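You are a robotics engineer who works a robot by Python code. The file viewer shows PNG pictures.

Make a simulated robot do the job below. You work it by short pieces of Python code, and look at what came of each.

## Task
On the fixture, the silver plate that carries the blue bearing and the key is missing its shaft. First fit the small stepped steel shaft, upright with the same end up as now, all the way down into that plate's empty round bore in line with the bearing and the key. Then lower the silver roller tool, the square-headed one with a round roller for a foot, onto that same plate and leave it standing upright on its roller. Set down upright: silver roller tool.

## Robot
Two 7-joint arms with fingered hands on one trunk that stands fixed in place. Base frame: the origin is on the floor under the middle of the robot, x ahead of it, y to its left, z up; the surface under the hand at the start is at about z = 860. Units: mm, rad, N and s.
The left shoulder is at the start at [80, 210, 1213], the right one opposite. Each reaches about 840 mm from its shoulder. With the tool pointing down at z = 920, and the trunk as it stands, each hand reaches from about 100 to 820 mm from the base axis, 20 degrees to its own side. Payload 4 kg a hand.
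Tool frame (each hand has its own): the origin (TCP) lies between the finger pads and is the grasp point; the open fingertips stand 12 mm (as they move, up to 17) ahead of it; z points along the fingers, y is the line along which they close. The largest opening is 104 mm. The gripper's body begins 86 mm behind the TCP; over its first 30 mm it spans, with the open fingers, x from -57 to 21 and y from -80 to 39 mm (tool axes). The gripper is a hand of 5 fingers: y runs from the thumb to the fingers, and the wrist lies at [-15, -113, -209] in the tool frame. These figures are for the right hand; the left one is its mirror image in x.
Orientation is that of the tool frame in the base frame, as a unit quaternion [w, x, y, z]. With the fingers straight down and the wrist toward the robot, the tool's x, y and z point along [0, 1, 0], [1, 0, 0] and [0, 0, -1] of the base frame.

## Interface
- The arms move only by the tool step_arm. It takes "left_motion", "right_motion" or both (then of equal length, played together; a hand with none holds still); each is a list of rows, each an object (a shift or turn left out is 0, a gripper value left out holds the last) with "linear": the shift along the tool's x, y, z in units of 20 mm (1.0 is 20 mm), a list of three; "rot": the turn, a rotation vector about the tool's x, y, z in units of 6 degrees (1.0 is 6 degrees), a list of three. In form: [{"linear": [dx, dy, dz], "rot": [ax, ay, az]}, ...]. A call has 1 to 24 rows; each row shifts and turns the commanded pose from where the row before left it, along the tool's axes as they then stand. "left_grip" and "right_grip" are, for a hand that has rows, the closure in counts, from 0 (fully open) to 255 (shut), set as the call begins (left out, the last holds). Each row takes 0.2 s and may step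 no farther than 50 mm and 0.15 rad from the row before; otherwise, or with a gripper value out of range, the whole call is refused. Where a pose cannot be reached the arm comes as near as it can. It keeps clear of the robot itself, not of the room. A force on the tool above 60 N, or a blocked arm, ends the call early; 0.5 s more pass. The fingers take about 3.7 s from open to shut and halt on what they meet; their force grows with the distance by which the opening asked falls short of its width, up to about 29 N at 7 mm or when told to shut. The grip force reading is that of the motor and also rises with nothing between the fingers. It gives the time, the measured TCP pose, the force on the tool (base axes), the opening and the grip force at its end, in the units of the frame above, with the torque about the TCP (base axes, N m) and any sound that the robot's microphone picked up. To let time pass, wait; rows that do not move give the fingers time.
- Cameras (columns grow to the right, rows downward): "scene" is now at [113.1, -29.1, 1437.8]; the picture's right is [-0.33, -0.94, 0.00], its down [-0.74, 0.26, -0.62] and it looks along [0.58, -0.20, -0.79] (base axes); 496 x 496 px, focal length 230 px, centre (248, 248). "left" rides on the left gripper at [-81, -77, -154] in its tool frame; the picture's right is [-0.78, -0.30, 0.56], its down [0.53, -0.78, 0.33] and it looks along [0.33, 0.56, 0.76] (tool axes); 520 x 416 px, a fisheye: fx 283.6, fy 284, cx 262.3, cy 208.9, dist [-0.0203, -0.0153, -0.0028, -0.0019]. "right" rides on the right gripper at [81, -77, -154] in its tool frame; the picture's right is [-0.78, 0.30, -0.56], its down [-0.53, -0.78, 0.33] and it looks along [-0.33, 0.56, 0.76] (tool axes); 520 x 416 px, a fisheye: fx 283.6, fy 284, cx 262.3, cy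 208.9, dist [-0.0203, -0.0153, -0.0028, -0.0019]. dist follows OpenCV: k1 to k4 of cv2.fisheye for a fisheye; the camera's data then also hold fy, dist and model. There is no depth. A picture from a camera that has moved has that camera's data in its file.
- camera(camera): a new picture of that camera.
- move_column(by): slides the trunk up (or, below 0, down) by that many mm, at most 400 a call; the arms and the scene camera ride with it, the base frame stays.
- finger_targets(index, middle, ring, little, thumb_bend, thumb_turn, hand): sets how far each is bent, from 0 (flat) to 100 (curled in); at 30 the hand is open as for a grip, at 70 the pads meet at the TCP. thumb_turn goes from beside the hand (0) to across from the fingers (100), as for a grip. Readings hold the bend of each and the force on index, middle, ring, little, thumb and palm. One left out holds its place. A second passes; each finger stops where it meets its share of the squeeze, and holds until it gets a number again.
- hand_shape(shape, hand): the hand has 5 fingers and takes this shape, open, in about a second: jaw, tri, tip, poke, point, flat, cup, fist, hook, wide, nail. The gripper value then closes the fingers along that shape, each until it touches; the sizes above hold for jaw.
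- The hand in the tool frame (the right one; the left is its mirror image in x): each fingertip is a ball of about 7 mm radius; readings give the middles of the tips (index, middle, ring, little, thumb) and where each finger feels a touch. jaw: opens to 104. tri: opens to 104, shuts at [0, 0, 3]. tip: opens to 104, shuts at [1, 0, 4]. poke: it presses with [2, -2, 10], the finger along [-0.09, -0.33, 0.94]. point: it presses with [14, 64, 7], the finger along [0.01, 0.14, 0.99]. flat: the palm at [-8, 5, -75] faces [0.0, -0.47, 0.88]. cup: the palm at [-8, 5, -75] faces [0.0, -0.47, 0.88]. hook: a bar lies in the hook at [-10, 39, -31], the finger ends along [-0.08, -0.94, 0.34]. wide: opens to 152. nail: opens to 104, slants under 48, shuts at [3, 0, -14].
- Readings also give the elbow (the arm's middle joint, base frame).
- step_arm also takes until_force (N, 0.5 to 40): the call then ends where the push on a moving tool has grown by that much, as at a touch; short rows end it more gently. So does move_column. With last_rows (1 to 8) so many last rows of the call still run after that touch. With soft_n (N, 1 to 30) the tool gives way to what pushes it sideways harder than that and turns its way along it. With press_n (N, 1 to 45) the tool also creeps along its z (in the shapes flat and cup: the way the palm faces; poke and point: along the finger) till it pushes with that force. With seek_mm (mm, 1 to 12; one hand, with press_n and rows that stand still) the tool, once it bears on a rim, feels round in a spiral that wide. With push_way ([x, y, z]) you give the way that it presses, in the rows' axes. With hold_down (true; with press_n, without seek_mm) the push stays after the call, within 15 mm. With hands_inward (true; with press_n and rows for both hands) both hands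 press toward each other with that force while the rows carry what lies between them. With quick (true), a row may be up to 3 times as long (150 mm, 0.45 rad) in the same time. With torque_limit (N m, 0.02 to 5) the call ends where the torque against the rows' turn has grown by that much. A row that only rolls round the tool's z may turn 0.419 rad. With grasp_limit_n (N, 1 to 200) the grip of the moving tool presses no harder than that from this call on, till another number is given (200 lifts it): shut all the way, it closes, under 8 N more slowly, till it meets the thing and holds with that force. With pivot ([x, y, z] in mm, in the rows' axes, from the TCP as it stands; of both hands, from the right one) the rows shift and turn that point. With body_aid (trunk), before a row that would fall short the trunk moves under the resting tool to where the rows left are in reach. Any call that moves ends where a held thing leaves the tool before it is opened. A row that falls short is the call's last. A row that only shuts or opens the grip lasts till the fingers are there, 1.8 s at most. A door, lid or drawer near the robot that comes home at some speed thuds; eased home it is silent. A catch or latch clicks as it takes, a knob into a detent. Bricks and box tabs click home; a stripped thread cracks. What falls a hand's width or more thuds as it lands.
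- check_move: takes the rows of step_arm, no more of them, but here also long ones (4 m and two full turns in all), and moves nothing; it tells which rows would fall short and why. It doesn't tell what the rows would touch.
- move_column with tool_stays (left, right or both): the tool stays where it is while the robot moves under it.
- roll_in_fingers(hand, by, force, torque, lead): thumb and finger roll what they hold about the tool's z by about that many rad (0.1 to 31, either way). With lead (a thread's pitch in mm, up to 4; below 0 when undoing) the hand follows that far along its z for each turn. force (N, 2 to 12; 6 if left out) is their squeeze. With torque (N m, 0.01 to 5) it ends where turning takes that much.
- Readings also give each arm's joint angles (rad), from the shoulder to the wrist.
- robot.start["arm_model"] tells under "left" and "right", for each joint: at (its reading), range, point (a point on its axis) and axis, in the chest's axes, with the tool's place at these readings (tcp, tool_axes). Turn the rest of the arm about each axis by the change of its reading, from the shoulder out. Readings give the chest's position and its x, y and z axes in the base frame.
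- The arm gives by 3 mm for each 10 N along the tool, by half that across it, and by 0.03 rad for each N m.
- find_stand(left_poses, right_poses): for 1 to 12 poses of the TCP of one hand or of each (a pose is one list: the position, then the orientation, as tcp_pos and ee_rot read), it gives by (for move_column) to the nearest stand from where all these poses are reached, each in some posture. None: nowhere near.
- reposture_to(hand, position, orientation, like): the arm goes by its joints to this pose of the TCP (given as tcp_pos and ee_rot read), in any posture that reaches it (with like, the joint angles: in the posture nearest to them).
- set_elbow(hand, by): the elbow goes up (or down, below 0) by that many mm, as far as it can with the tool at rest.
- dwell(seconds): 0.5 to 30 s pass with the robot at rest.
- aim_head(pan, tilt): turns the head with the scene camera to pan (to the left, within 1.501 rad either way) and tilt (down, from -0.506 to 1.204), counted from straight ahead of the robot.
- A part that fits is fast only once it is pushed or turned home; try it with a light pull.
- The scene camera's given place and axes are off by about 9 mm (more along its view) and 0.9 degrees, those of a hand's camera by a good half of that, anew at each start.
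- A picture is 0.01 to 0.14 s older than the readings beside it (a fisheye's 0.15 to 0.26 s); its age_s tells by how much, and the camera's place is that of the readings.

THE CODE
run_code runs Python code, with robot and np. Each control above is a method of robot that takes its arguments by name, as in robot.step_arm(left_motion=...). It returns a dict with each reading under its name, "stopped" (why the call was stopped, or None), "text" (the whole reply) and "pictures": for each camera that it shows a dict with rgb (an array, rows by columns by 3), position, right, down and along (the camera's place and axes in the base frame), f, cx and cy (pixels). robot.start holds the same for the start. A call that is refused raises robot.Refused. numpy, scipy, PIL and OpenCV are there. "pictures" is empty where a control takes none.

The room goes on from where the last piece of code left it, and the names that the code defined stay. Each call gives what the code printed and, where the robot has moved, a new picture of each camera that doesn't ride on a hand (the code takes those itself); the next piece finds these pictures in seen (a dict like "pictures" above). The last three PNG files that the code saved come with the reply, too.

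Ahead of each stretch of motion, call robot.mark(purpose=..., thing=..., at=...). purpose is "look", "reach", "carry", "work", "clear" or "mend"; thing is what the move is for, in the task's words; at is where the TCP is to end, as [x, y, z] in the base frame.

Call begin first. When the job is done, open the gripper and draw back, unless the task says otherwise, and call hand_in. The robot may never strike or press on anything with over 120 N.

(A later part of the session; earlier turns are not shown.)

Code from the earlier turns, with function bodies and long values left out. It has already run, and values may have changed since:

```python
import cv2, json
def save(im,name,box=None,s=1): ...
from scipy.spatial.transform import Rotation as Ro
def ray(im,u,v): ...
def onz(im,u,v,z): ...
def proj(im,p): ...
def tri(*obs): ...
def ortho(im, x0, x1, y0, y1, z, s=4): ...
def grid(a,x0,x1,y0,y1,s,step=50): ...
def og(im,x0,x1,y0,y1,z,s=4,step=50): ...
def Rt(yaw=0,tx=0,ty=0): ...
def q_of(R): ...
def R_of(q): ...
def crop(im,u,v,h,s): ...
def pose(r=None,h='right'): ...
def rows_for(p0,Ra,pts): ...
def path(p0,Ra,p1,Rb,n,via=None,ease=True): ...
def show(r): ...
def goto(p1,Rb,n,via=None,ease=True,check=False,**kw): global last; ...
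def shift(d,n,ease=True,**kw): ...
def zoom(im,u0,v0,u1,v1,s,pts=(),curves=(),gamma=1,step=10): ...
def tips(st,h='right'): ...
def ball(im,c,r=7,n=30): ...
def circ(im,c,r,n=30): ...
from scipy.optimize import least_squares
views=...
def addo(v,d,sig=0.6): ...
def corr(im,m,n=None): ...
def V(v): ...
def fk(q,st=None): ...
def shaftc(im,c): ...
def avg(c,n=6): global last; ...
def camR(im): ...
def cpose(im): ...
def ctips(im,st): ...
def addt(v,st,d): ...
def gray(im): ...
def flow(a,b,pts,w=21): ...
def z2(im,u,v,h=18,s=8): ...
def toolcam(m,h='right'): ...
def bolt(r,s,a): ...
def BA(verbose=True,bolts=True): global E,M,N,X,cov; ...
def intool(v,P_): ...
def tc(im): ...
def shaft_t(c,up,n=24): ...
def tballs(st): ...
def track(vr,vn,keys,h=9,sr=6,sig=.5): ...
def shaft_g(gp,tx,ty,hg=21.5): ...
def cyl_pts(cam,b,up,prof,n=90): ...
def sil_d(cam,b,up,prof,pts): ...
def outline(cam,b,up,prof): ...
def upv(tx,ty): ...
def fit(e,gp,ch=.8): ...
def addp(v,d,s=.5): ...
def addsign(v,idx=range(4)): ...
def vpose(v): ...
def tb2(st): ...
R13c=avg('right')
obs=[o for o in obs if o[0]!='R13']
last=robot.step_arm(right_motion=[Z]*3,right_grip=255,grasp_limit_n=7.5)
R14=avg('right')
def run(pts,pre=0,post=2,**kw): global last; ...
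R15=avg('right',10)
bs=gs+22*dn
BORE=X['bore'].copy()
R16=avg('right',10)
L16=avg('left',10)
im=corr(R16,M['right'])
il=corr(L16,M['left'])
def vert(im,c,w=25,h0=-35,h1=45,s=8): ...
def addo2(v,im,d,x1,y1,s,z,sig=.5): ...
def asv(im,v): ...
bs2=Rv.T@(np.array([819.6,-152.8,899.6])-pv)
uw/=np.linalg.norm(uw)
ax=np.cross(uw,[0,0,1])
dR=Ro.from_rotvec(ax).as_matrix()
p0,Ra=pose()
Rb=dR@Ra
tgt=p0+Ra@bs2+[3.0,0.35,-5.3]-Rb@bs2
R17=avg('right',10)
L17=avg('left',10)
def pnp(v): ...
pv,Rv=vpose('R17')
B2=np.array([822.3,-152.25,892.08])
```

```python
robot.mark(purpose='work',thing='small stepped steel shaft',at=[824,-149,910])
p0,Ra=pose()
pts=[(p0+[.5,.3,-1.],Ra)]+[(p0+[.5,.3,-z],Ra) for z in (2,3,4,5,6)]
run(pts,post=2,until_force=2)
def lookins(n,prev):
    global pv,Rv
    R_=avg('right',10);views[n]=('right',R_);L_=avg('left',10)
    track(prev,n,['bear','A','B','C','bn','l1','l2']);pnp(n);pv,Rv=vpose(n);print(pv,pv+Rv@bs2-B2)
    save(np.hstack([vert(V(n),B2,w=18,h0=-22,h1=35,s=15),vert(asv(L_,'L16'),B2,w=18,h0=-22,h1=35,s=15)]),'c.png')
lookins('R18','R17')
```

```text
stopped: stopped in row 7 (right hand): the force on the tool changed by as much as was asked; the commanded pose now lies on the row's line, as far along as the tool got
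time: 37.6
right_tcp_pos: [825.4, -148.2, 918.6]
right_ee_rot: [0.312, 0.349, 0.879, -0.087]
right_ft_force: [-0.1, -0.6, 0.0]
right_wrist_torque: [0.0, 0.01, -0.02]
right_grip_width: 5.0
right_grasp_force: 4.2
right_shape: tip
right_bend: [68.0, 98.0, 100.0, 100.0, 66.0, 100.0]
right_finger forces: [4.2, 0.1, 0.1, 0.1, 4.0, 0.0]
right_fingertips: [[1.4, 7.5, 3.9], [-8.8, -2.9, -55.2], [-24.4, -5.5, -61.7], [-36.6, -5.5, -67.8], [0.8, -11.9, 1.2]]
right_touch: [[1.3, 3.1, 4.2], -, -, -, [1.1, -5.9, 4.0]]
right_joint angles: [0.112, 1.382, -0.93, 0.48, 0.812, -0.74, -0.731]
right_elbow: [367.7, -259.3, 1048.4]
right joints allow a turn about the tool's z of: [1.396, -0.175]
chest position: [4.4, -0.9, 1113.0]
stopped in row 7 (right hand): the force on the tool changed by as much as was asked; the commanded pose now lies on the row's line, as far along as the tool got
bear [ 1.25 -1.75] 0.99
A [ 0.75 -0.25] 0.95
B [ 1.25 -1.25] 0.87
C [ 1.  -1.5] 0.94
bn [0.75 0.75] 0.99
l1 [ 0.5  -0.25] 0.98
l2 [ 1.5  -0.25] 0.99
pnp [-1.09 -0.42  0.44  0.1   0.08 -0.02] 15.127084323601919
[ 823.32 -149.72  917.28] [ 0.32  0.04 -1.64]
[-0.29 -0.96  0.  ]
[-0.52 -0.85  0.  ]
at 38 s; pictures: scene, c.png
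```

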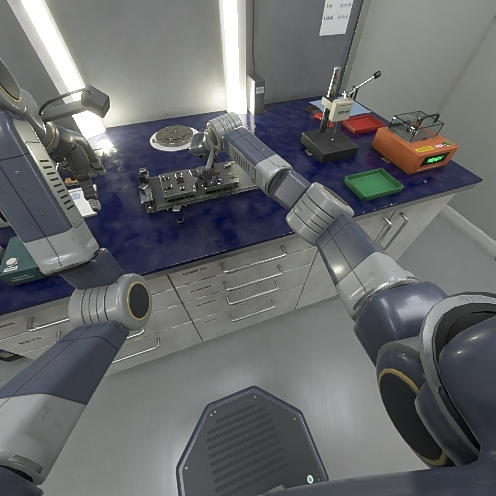

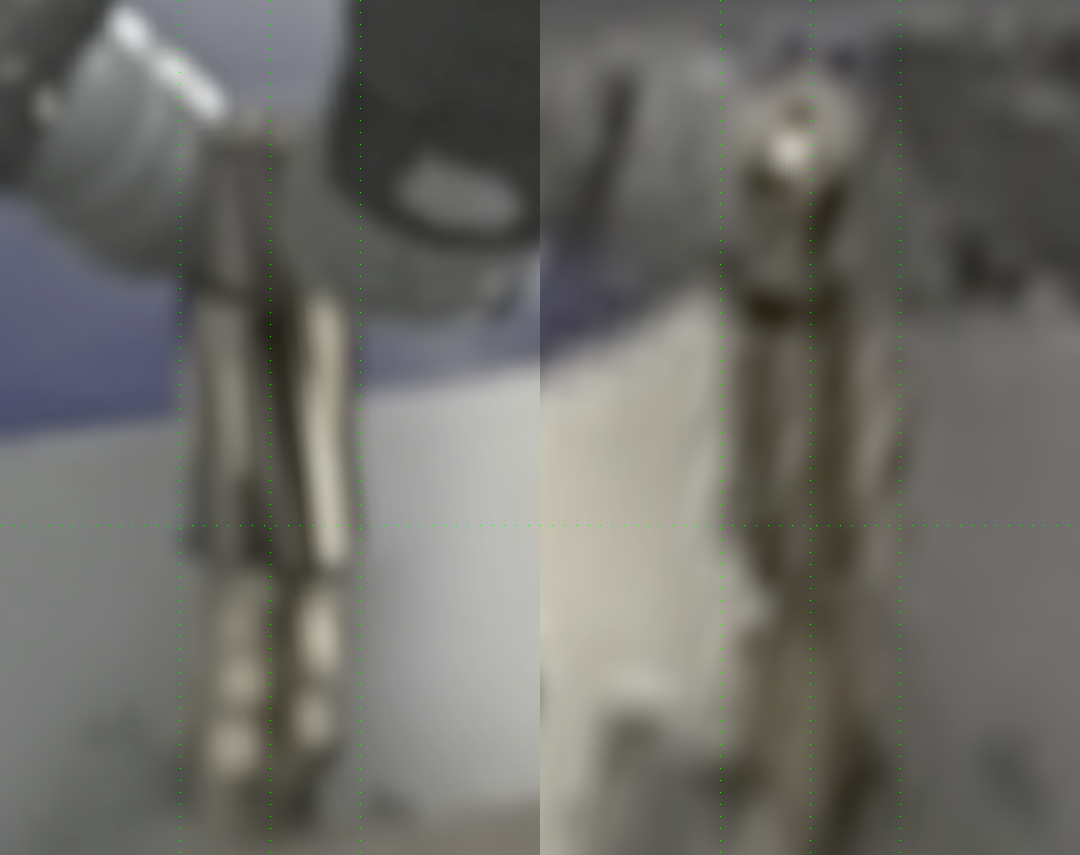

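```python
last=robot.dwell(seconds=0.5);show(last)
lookins('R19','R17')
save(np.hstack([vert(V(v),B2,w=12,h0=-16,h1=33,s=15) for v in ('R17','R18','R19')]),'a.png')
```

```text
stopped: None
time: 38.1
right_tcp_pos: [825.4, -148.0, 918.9]
right_ee_rot: [0.312, 0.349, 0.879, -0.087]
right_ft_force: [0.4, -0.2, 1.5]
right_mean force: [0.52, -0.12, 0.84]
right_wrist_torque: [-0.01, 0.0, 0.01]
right_grip_width: 3.5
right_grasp_force: 3.4
right_shape: tip
right_bend: [67.0, 98.0, 99.0, 100.0, 66.0, 100.0]
right_finger forces: [3.6, 0.1, 0.0, 0.0, 3.0, 0.1]
right_fingertips: [[2.5, 6.7, 4.9], [-8.6, -2.7, -54.5], [-24.4, -5.5, -61.7], [-36.3, -6.8, -66.6], [0.6, -12.5, 3.9]]
right_touch: [[2.3, 2.3, 5.0], -, -, -, [1.6, -6.2, 4.4]]
right_joint angles: [0.112, 1.382, -0.93, 0.482, 0.81, -0.74, -0.731]
right_elbow: [367.7, -259.3, 1048.4]
chest position: [4.3, -0.9, 1113.0]
bear [ 1.25 -1.75] 0.98
A [ 0.5 -1. ] 0.9
B [ 1.25 -1.25] 0.88
C [ 1.   -1.75] 0.91
bn [0.75 0.75] 0.99
l1 [ 0.75 -0.25] 0.96
l2 [ 1.25 -0.25] 0.96
pnp [-1.12 -0.31  0.51  0.08  0.09 -0.08] 14.613117633396943
[ 823.19 -149.55  917.66] [ 0.2   0.2  -1.25]
[-0.29 -0.96  0.  ]
[-0.52 -0.85  0.  ]
[-0.29 -0.96  0.  ]
[-0.29 -0.96  0.  ]
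[-0.29 -0.96  0.  ]
at 38 s; pictures: scene, c.png, a.png
```

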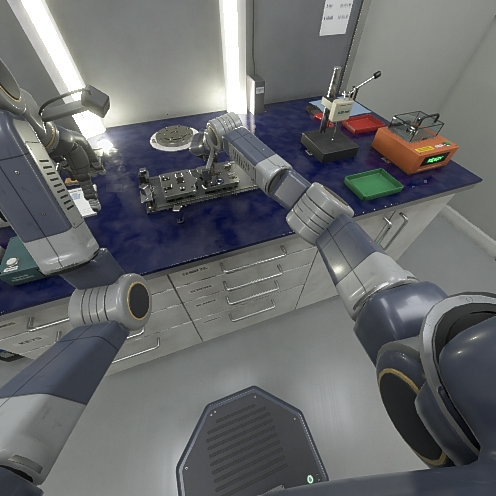

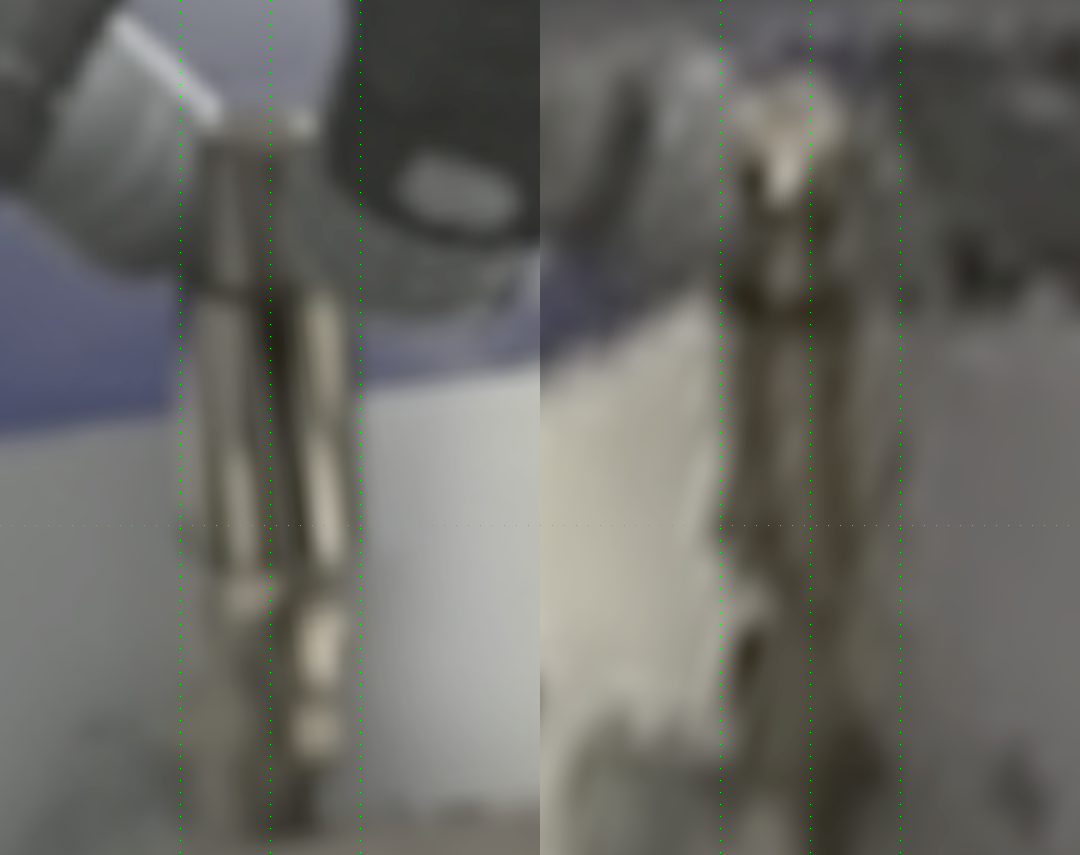

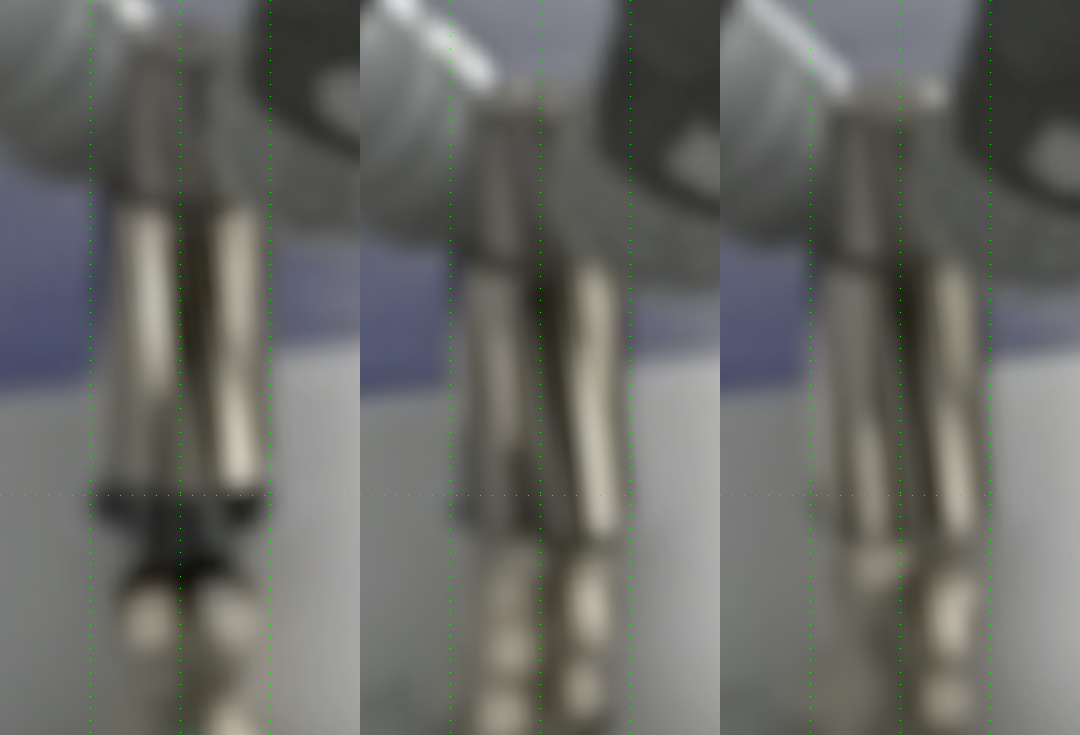

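```python
p0,Ra=pose()
pts=[(p0+[-.2,-.6,-.4],Ra)]+[(p0+[-.2,-.6,-z],Ra) for z in (1.3,2.2,3.1,4)]
run(pts,post=3,until_force=3.5)
lookins('R20','R19')
```

```text
stopped: stopped in row 7 (right hand): the force on the tool changed by as much as was asked; the commanded pose now lies on the row's line, as far along as the tool got
time: 40.0
right_tcp_pos: [824.1, -149.3, 918.2]
right_ee_rot: [0.314, 0.35, 0.879, -0.086]
right_ft_force: [-0.4, 0.6, 2.9]
right_mean force: [1.17, 0.23, 4.07]
right_wrist_torque: [0.03, -0.01, 0.0]
right_grip_width: 4.9
right_grasp_force: 7.6
right_shape: tip
right_bend: [69.0, 100.0, 100.0, 100.0, 66.0, 100.0]
right_finger forces: [7.2, 0.0, 0.1, 0.1, 6.9, 0.0]
right_fingertips: [[1.8, 7.6, 3.8], [-9.7, -1.8, -59.5], [-24.6, -4.5, -65.2], [-36.7, -5.1, -69.7], [-0.4, -11.6, 1.9]]
right_touch: [[1.6, 3.6, 5.7], -, -, -, [1.4, -6.0, 4.3]]
right_joint angles: [0.117, 1.377, -0.93, 0.496, 0.805, -0.74, -0.726]
right_elbow: [367.2, -259.0, 1044.9]
right joints allow a turn about the tool's z of: [1.396, -0.175]
chest position: [4.3, -1.0, 1113.0]
stopped in row 7 (right hand): the force on the tool changed by as much as was asked; the commanded pose now lies on the row's line, as far along as the tool got
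bear [ 0.75 -1.5 ] 0.97
A [ 1.5 -1. ] 0.74
B [ 0.75 -1.25] 0.93
C [ 0.75 -1.75] 0.96
bn [0.25 0.  ] 0.98
l1 [ 0.  -0.5] 0.97
l2 [ 0.75 -0.5 ] 0.91
pnp [-0.86 -0.4   0.47  0.09  0.04 -0.08] 13.428850268529157
[ 822.46 -149.14  917.34] [-0.42  0.64 -1.58]
[-0.29 -0.96  0.  ]
[-0.52 -0.85  0.  ]
at 40 s; pictures: scene, c.png
```

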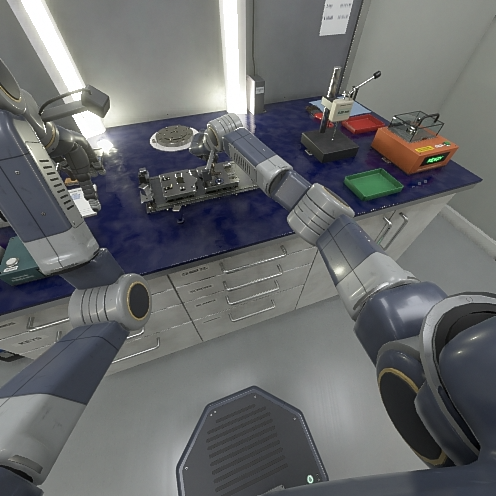

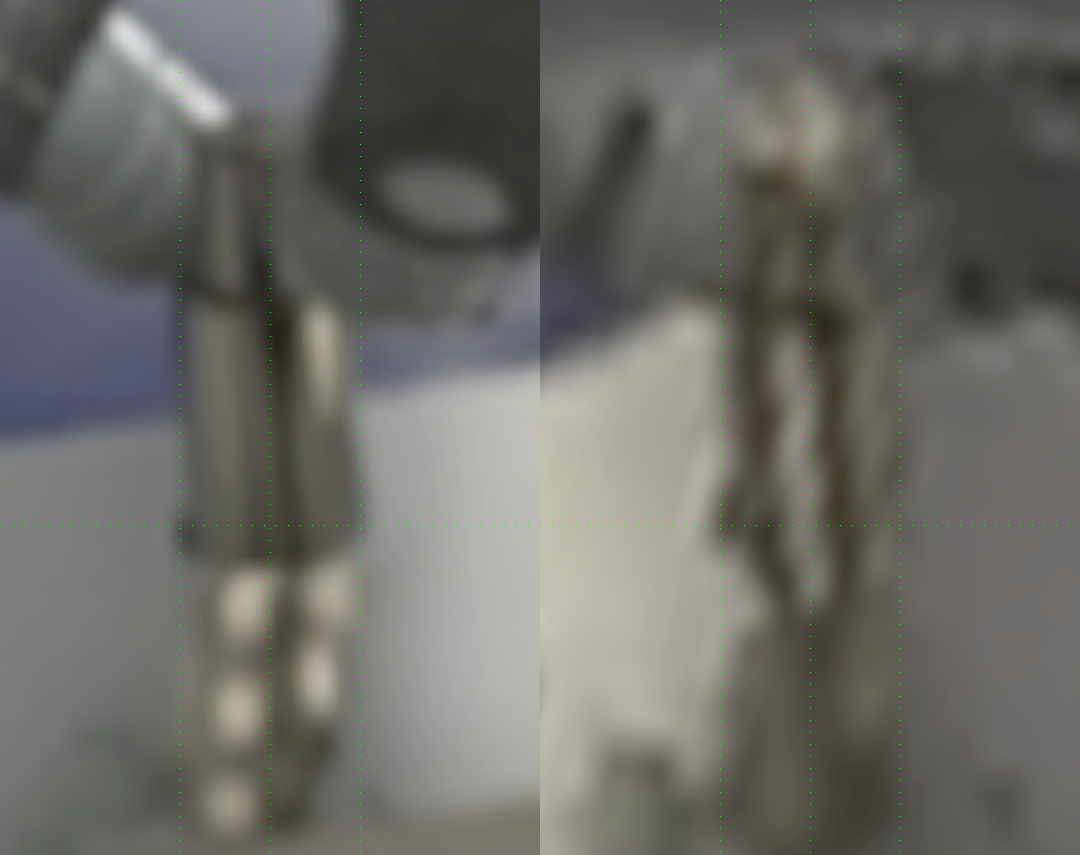

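```python
def refine(vr,vn):
    a=V(vr);z=B2[2];s=2
    xs=np.arange(712,838,1/s);ys=np.arange(-215,-15,1/s);Xg,Yg=np.meshgrid(xs,ys,indexing='ij');Pg=np.stack([Xg,Yg,np.full_like(Xg,z)],-1)
    lat=(Pg-B2)@[-.29,-.96,0]
    m=((np.abs(lat)>14)&((Yg>-180))&~((Yg>-50)&(Xg>765)))|((Xg<755)&(Yg>-178))
    P_=Pg[m]
    def hp(im): g=gray(im).astype(np.float32);g=np.sqrt(g);return cv2.GaussianBlur(g,(0,0),.8)-cv2.GaussianBlur(g,(0,0),4)
    from scipy.ndimage import map_coordinates as mc
    uv=proj(a,P_);T=mc(hp(a),[uv[:,1],uv[:,0]],order=1);G=hp(views[vn][1])
    def f(n):
        uv=proj(corr(views[vn][1],M['right'],n),P_);return np.r_[(mc(G,[uv[:,1],uv[:,0]],order=1)-T)/2,n/np.array([.6,.6,.6,.12,.12,.12])]
    r=least_squares(f,N[vn],diff_step=None,x_scale=[1,1,1,.2,.2,.2],jac='3-point');print(vn,N[vn],r.x);N[vn]=r.x
refine('R16','R17')
for v in ('R18','R19','R20'):refine('R17',v)
for v in ('R16','R17','R18','R19','R20'):
    p,R=vpose(v);print(v,p,p+R@bs2-B2)
def enh(o):
    g=o.astype(float);return np.clip((g-30)*1.7,0,255).astype(np.uint8)
save(np.hstack([enh(vert(V(v),B2,w=10,h0=-12,h1=30,s=14)) for v in ('R16','R17','R18','R19','R20')]),'a.png')
save(np.hstack([enh(vert(V(v),X['A'],w=10,h0=-8,h1=8,s=14)) for v in ('R16','R17','R18','R19','R20')]),'b.png')
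```

```text
R17 [-0.28  0.28  0.32  0.13 -0.   -0.04] [-0.44  0.4   0.12  0.12 -0.13 -0.06]
R18 [-1.09 -0.42  0.44  0.1   0.08 -0.02] [-1.45 -0.13  0.11  0.08 -0.14 -0.13]
R19 [-1.12 -0.31  0.51  0.08  0.09 -0.08] [-1.54 -0.37  0.2   0.12 -0.14 -0.08]
R20 [-0.86 -0.4   0.47  0.09  0.04 -0.08] [-0.99 -0.48  0.27  0.12 -0.08 -0.13]
R16 [ 820.66 -149.56  926.35] [-2.7  -0.55  7.52]
R17 [ 822.44 -150.1   922.16] [-0.48 -0.36  3.24]
R18 [ 823.11 -149.78  917.66] [ 0.21 -0.04 -1.26]
R19 [ 823.03 -149.57  918.03] [ 0.15  0.21 -0.89]
R20 [ 822.44 -149.33  917.49] [-0.38  0.47 -1.43]
[-0.3  -0.96  0.  ]
[-0.29 -0.96  0.  ]
[-0.29 -0.96  0.  ]
[-0.29 -0.96  0.  ]
[-0.29 -0.96  0.  ]
[-0.17 -0.99  0.  ]
[-0.16 -0.99  0.  ]
[-0.16 -0.99  0.  ]
[-0.16 -0.99  0.  ]
[-0.16 -0.99  0.  ]
at 40 s; pictures: a.png, b.png
```

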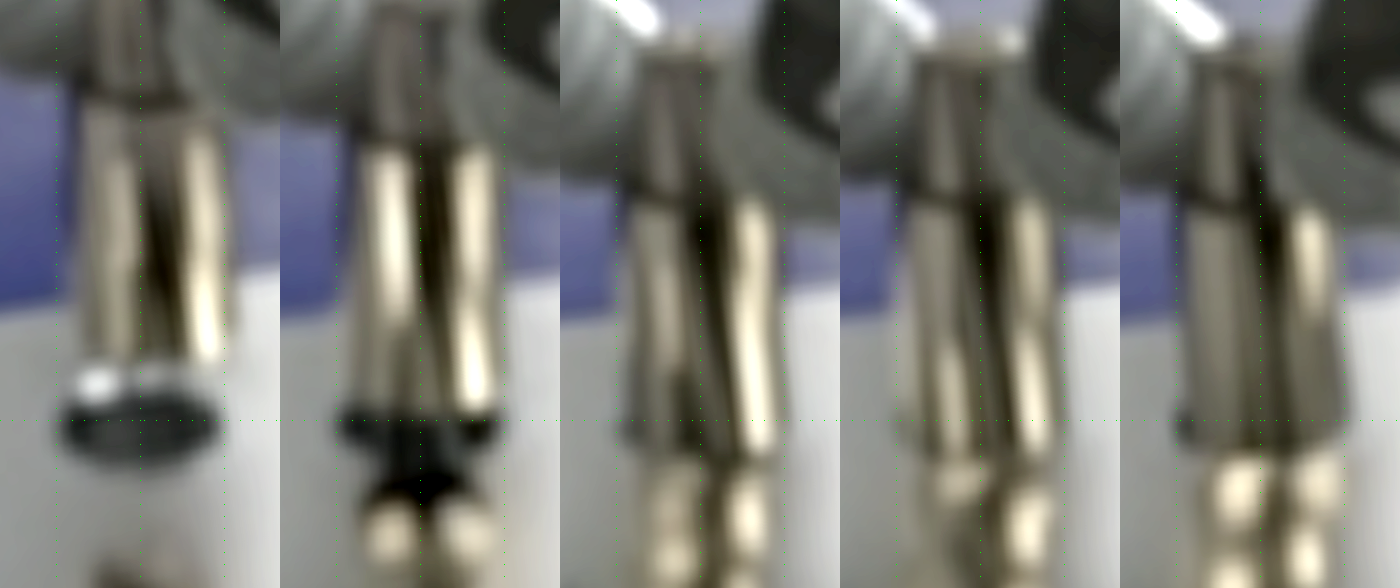

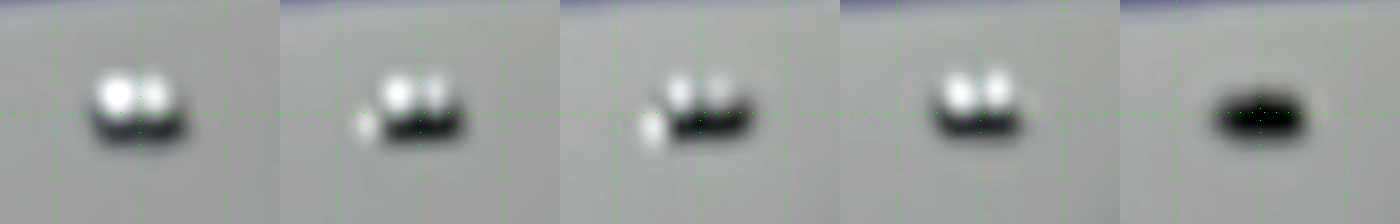

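```python
p0,Ra=pose()
run([(p0+[.1,.4,1.8],Ra),(p0+[.2,.7,3.6],Ra)],post=3)
def lookins(n,prev):
    global pv,Rv
    R_=avg('right',10);views[n]=('right',R_);L_=avg('left',10)
    import io,contextlib
    with contextlib.redirect_stdout(io.StringIO()):
        track(prev,n,['bear','A','B','C','bn','l1','l2']);pnp(n);refine('R17',n)
        save(np.hstack([enh(vert(V(prev),B2,w=12,h0=-16,h1=33,s=15)),enh(vert(V(n),B2,w=12,h0=-16,h1=33,s=15)),enh(vert(asv(L_,'L16'),B2,w=12,h0=-16,h1=33,s=15))]),'c.png')
    pv,Rv=vpose(n);print(pv,pv+Rv@bs2-B2)
lookins('R21','R20')
```

```text
stopped: None
time: 41.1
right_tcp_pos: [824.8, -148.5, 922.7]
right_ee_rot: [0.313, 0.349, 0.879, -0.086]
right_ft_force: [-0.1, -1.0, -0.6]
right_mean force: [0.0, -0.05, -0.12]
right_wrist_torque: [0.02, 0.02, -0.03]
right_grip_width: 2.5
right_grasp_force: 3.5
right_shape: tip
right_bend: [67.0, 98.0, 100.0, 100.0, 66.0, 100.0]
right_finger forces: [3.0, 0.0, 0.0, 0.0, 3.1, 0.0]
right_fingertips: [[1.0, 7.2, 4.3], [-9.9, -2.9, -54.7], [-24.9, -4.6, -62.0], [-36.4, -6.7, -66.8], [0.9, -11.8, 2.8]]
right_touch: [[1.6, 2.1, 5.0], -, -, -, [1.6, -7.3, 3.7]]
right_joint angles: [0.115, 1.384, -0.929, 0.492, 0.806, -0.747, -0.728]
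right_elbow: [366.4, -259.7, 1045.2]
right joints allow a turn about the tool's z of: [1.396, -0.175]
chest position: [4.5, -1.0, 1113.0]
[ 822.71 -149.08  921.37] [-0.14  0.67  2.45]
at 41 s; pictures: scene, c.png
```

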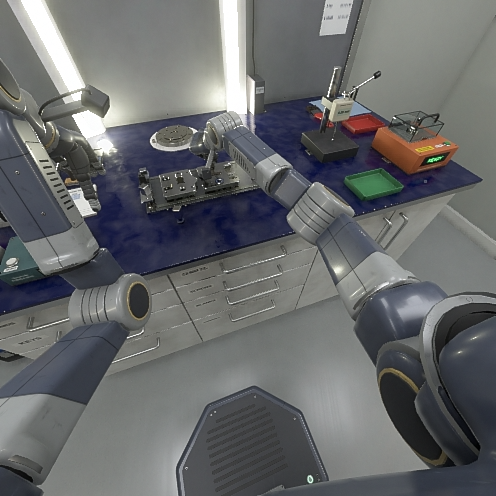

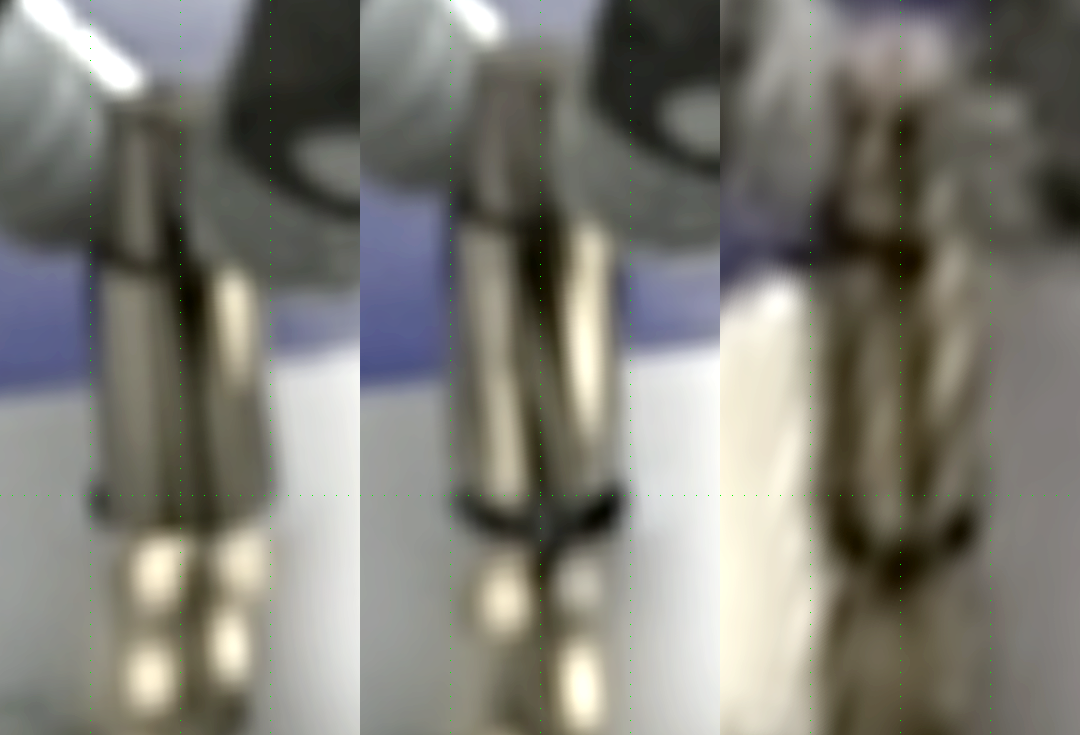

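```python
p0,Ra=pose()
run([(p0+[-.15,-.1,-z],Ra) for z in (1,2,3,4,5,6)],post=3,until_force=2.5)
lookins('R22','R21')
```

```text
stopped: stopped in row 6 (right hand): the force on the tool changed by as much as was asked; the commanded pose now lies on the row's line, as far along as the tool got
time: 42.8
right_tcp_pos: [825.0, -150.1, 918.8]
right_ee_rot: [0.313, 0.35, 0.879, -0.086]
right_ft_force: [-0.3, 0.3, 0.5]
right_wrist_torque: [-0.01, 0.03, -0.04]
right_grip_width: 3.3
right_grasp_force: 4.3
right_shape: tip
right_bend: [68.0, 99.0, 100.0, 100.0, 66.0, 100.0]
right_finger forces: [4.1, 0.0, 0.0, 0.0, 3.9, 0.1]
right_fingertips: [[1.0, 7.2, 4.3], [-8.9, -2.2, -55.7], [-24.9, -5.1, -63.1], [-35.6, -6.3, -67.5], [-0.4, -13.0, 2.8]]
right_touch: [[1.1, 2.6, 4.7], -, -, -, [0.7, -5.5, 4.4]]
right_joint angles: [0.11, 1.382, -0.923, 0.478, 0.808, -0.738, -0.737]
right_elbow: [370.6, -259.7, 1043.2]
right joints allow a turn about the tool's z of: [1.396, -0.175]
chest position: [4.6, -1.0, 1113.0]
stopped in row 6 (right hand): the force on the tool changed by as much as was asked; the commanded pose now lies on the row's line, as far along as the tool got
[ 823.64 -149.64  917.87] [ 0.81  0.11 -1.05]
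at 43 s; pictures: scene, c.png
```

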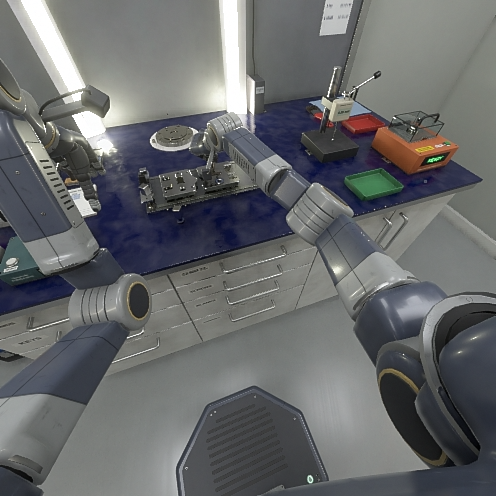

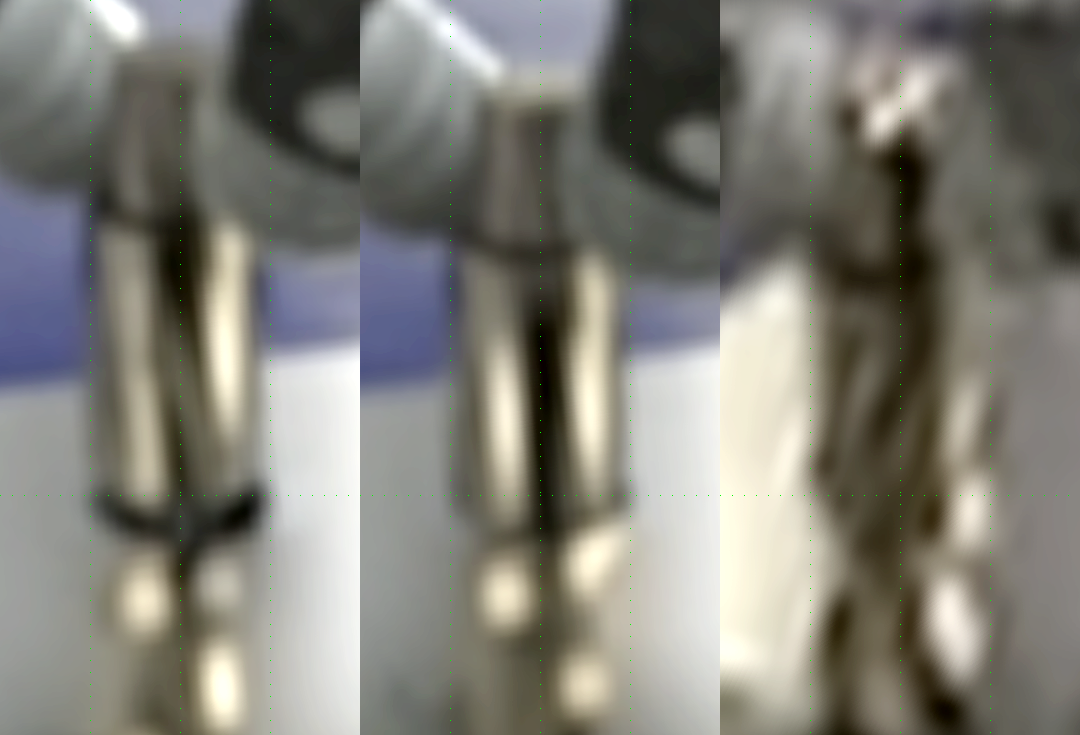

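```python
p0,Ra=pose();DW=[float(x) for x in Ra.T@[0,0,-1]]
run([(p0+[-.96*a,.29*a-.15*a,0],Ra) for a in (.5,1,1.5)],post=5,press_n=1.5,push_way=DW)
lookins('R23','R22')
```

```text
stopped: None
time: 44.6
right_tcp_pos: [823.2, -148.7, 913.9]
right_ee_rot: [0.314, 0.348, 0.879, -0.087]
right_ft_force: [-0.2, 0.5, -0.1]
right_mean force: [0.45, 0.43, -0.32]
right_wrist_torque: [-0.01, 0.02, 0.0]
right_grip_width: 4.5
right_grasp_force: 2.8
right_shape: tip
right_bend: [68.0, 98.0, 99.0, 100.0, 66.0, 100.0]
right_finger forces: [3.5, 0.1, 0.0, 0.0, 3.2, 0.0]
right_fingertips: [[1.4, 6.8, 3.8], [-9.3, -3.0, -55.3], [-25.4, -5.4, -62.3], [-37.3, -5.9, -66.9], [-0.4, -13.0, 2.8]]
right_touch: [[1.8, 2.1, 4.8], -, -, -, [0.9, -5.9, 3.9]]
right_joint angles: [0.117, 1.367, -0.929, 0.497, 0.798, -0.735, -0.724]
right_elbow: [366.4, -257.5, 1038.6]
right joints allow a turn about the tool's z of: [1.396, -0.175]
chest position: [4.5, -0.9, 1113.0]
[ 821.92 -149.59  913.62] [-0.81  0.24 -5.31]
at 45 s; pictures: scene, c.png
```

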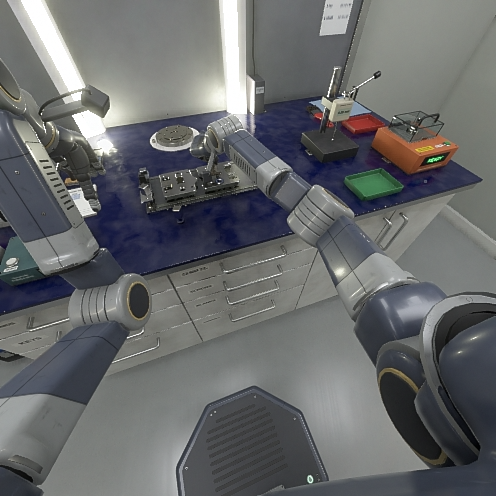

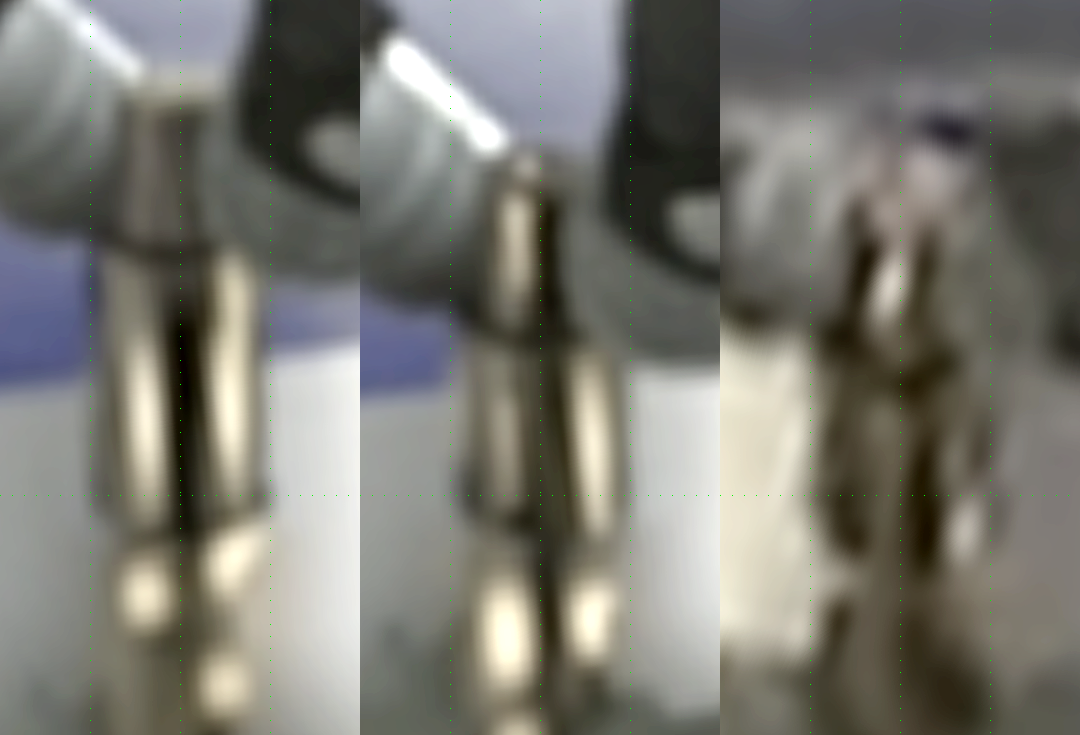

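```python
p0,Ra=pose()
robot.mark(purpose='work',thing='small stepped steel shaft',at=[824,-149,907])
run([(p0+[.3,-.1,0],Ra)],post=8,press_n=4.5,push_way=DW)
lookins('R24','R23')
```

```text
stopped: None
time: 46.6
right_tcp_pos: [823.3, -149.9, 909.7]
right_ee_rot: [0.316, 0.35, 0.878, -0.086]
right_ft_force: [0.7, -0.2, 4.7]
right_mean force: [0.59, -0.67, 3.53]
right_wrist_torque: [0.01, -0.03, 0.04]
right_grip_width: 3.2
right_grasp_force: 7.4
right_shape: tip
right_bend: [68.0, 100.0, 100.0, 100.0, 67.0, 100.0]
right_finger forces: [8.2, 0.0, 0.0, 0.0, 7.2, 0.1]
right_fingertips: [[1.4, 6.8, 3.8], [-8.3, -1.9, -59.5], [-24.9, -4.8, -65.2], [-37.2, -5.2, -70.5], [0.3, -11.2, 3.1]]
right_touch: [[2.5, 3.1, 5.3], -, -, -, [1.1, -6.2, 4.2]]
right_joint angles: [0.115, 1.36, -0.927, 0.492, 0.796, -0.721, -0.73]
right_elbow: [368.4, -257.8, 1037.6]
right joints allow a turn about the tool's z of: [1.396, -0.175]
chest position: [3.1, 0.4, 1113.0]
[ 822.23 -149.58  910.01] [-0.32  0.25 -8.93]
at 47 s; pictures: scene, c.png
```

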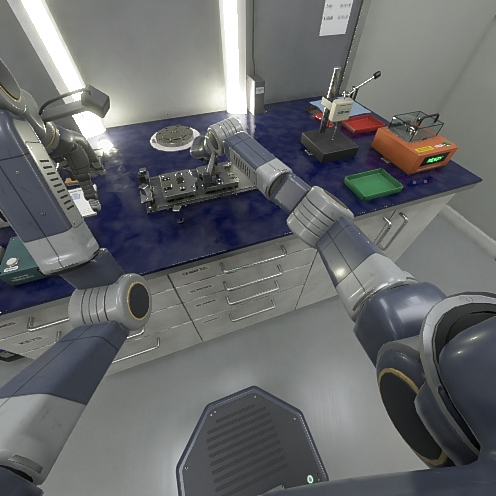

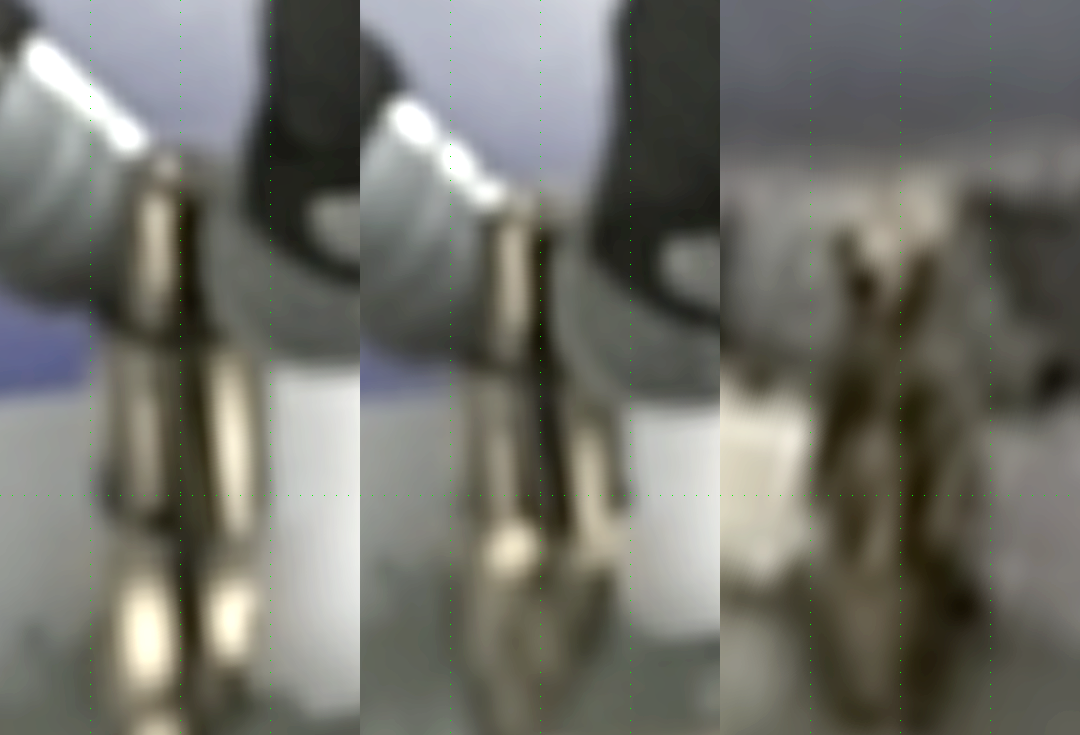

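```python
p0,Ra=pose()
run([(p0+[.2,-.8,0],Ra),(p0+[.6,-1.6,0],Ra),(p0+[.8,-1.9,0],Ra)],post=7,press_n=10,push_way=DW)
lookins('R25','R24')
```

```text
stopped: None
time: 48.8
right_tcp_pos: [824.0, -150.4, 909.0]
right_ee_rot: [0.318, 0.349, 0.877, -0.084]
right_ft_force: [-0.4, -0.6, 9.3]
right_mean force: [-0.69, 0.12, 9.46]
right_wrist_torque: [0.02, -0.02, 0.02]
right_grip_width: 4.3
right_grasp_force: 7.4
right_shape: tip
right_bend: [69.0, 100.0, 100.0, 100.0, 67.0, 100.0]
right_finger forces: [9.8, 0.1, 0.0, 0.0, 9.4, 0.0]
right_fingertips: [[1.5, 6.6, 3.1], [-8.3, -1.9, -59.5], [-24.9, -4.8, -65.2], [-37.4, -5.9, -71.6], [0.3, -11.2, 3.1]]
right_touch: [[3.3, 3.4, 5.6], -, -, -, [0.3, -7.3, 3.2]]
right_joint angles: [0.112, 1.36, -0.92, 0.476, 0.801, -0.709, -0.742]
right_elbow: [366.3, -257.0, 1038.2]
right joints allow a turn about the tool's z of: [1.396, -0.175]
chest position: [2.8, -1.5, 1111.6]
[ 823.33 -150.22  909.4 ] [ 0.92 -0.32 -9.54]
at 49 s; pictures: scene, c.png
```

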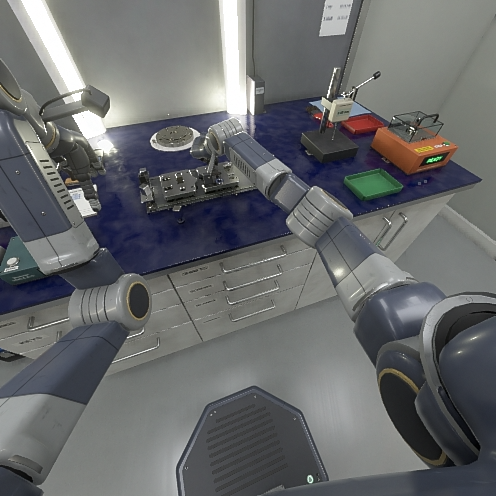

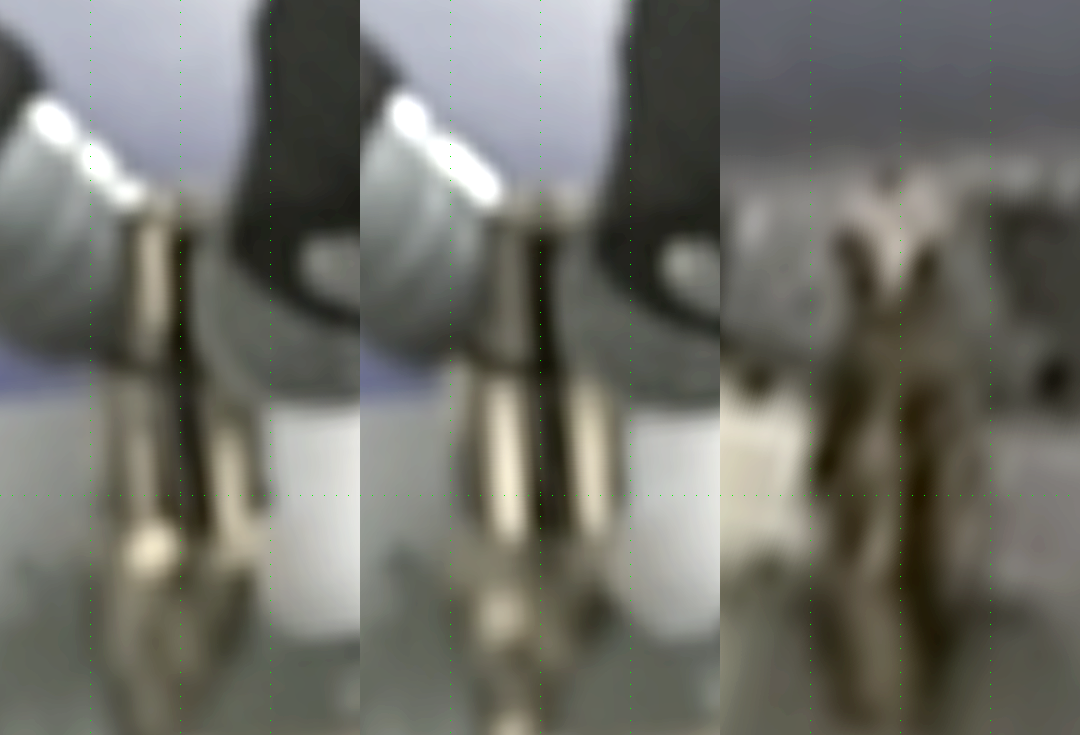

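```python
ims=[];ims2=[]
for v in ('L0','L1','R0','R1'):
    im=V(v);s=11;h=13
    o=ortho(im,B2[0]-h,B2[0]+h,B2[1]-h,B2[1]+h,B2[2],s)[:2*h*s,:2*h*s].copy();ims2.append(o.copy())
    cv2.circle(o,(h*s,h*s),int(5.9*s),(0,255,0),1)
    q=onz(im,*proj(im,B2-[0,0,8]),B2[2])-B2
    cv2.circle(o,(int((h-q[1])*s),int((h-q[0])*s)),int(5.8*s),(255,0,0),1);ims.append(o)
save(np.vstack([np.hstack(ims2),np.hstack(ims)]),'a.png')
# plate thickness from the front face
im=V('R16');Y_,Z_=np.meshgrid(np.arange(-90,-220,-1/8),np.arange(902,862,-1/8))
uv=proj(im,np.stack([np.full_like(Y_,719.5),Y_,Z_],-1)).astype(np.float32);o=cv2.remap(im['rgb'],uv[...,0],uv[...,1],cv2.INTER_CUBIC)
for z in range(865,902,5):cv2.putText(o,'-%d'%z,(0,(902-z)*8+4),0,.4,(255,255,0))
save(o,'b.png')
save(np.hstack([og(V(v),610,660,-30,20,911.2,8,10) for v in ('L0','L1','R1')]),'c.png')
```

```text
at 49 s; pictures: a.png, b.png, c.png
```

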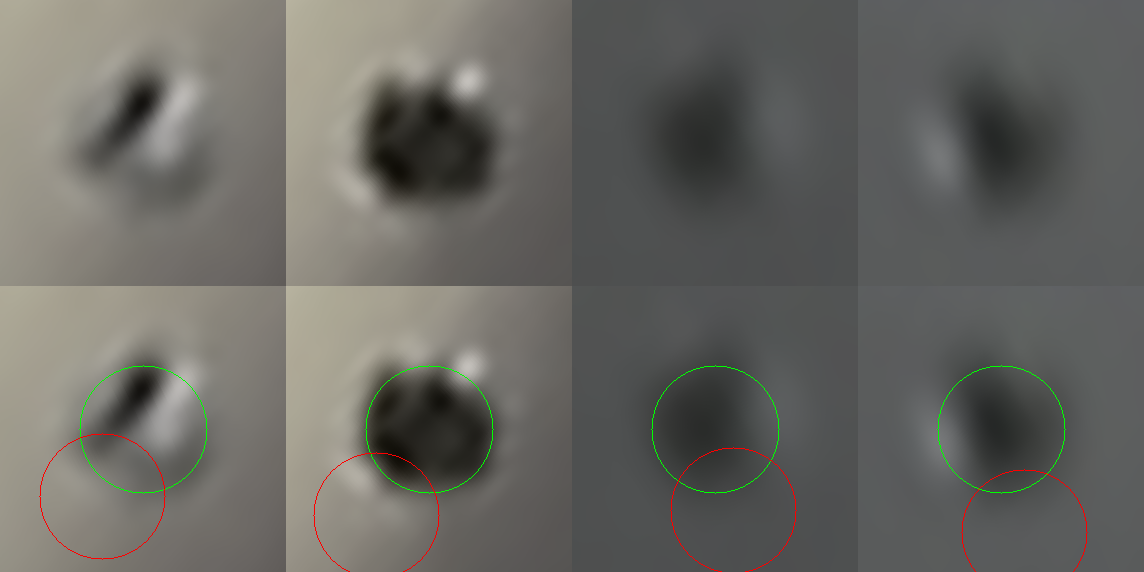

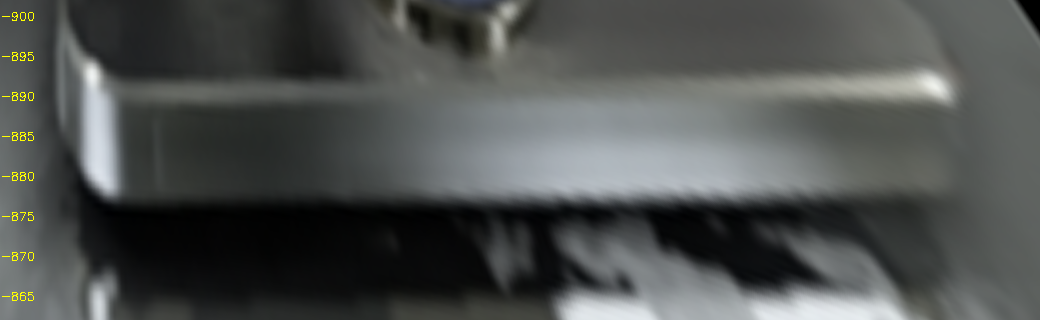

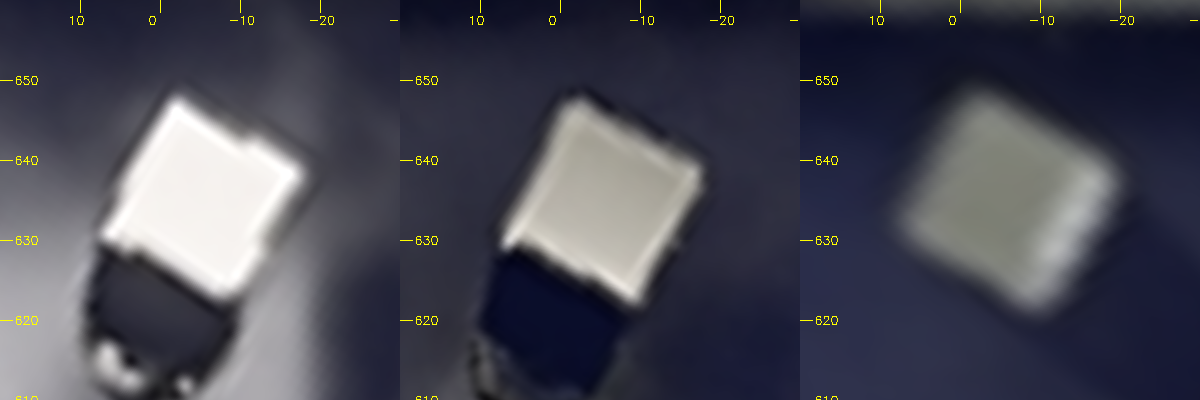

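```python
p0,Ra=pose()
robot.mark(purpose='clear',thing='small stepped steel shaft',at=[822,-150,940])
run([(p0+d,Ra) for d in np.array([[0,.2,.8],[-.2,.6,2],[-.3,1,4],[-.5,1,10],[-.5,1,19],[-1,1,27],[-2,1,31]])],post=1,right_grip=190)
lookins('R26','R25')
save(views['R26'][1],'a.png',None,2)
```

```text
stopped: None
time: 51.6
right_tcp_pos: [824.3, -149.4, 933.5]
right_ee_rot: [0.314, 0.347, 0.88, -0.087]
right_ft_force: [0.3, -0.5, 0.6]
right_wrist_torque: [0.01, 0.01, -0.03]
right_grip_width: 28.3
right_grasp_force: 0.1
right_shape: tip
right_bend: [59.0, 93.0, 95.0, 96.0, 59.0, 100.0]
right_finger forces: [0.0, 0.0, 0.0, 0.0, 0.0, 0.0]
right_fingertips: [[-0.1, 20.8, 4.6], [-8.5, -4.4, -47.0], [-25.1, -8.6, -55.2], [-36.1, -9.4, -62.0], [-0.4, -20.9, 2.7]]
right_joint angles: [0.115, 1.398, -0.908, 0.501, 0.796, -0.771, -0.735]
right_elbow: [371.7, -258.3, 1047.9]
right joints allow a turn about the tool's z of: [1.396, -0.175]
chest position: [2.5, 0.1, 1112.4]
[ 822.27 -149.81  931.92] [-0.62 -0.21 13.02]
at 52 s; pictures: scene, c.png, a.png
```

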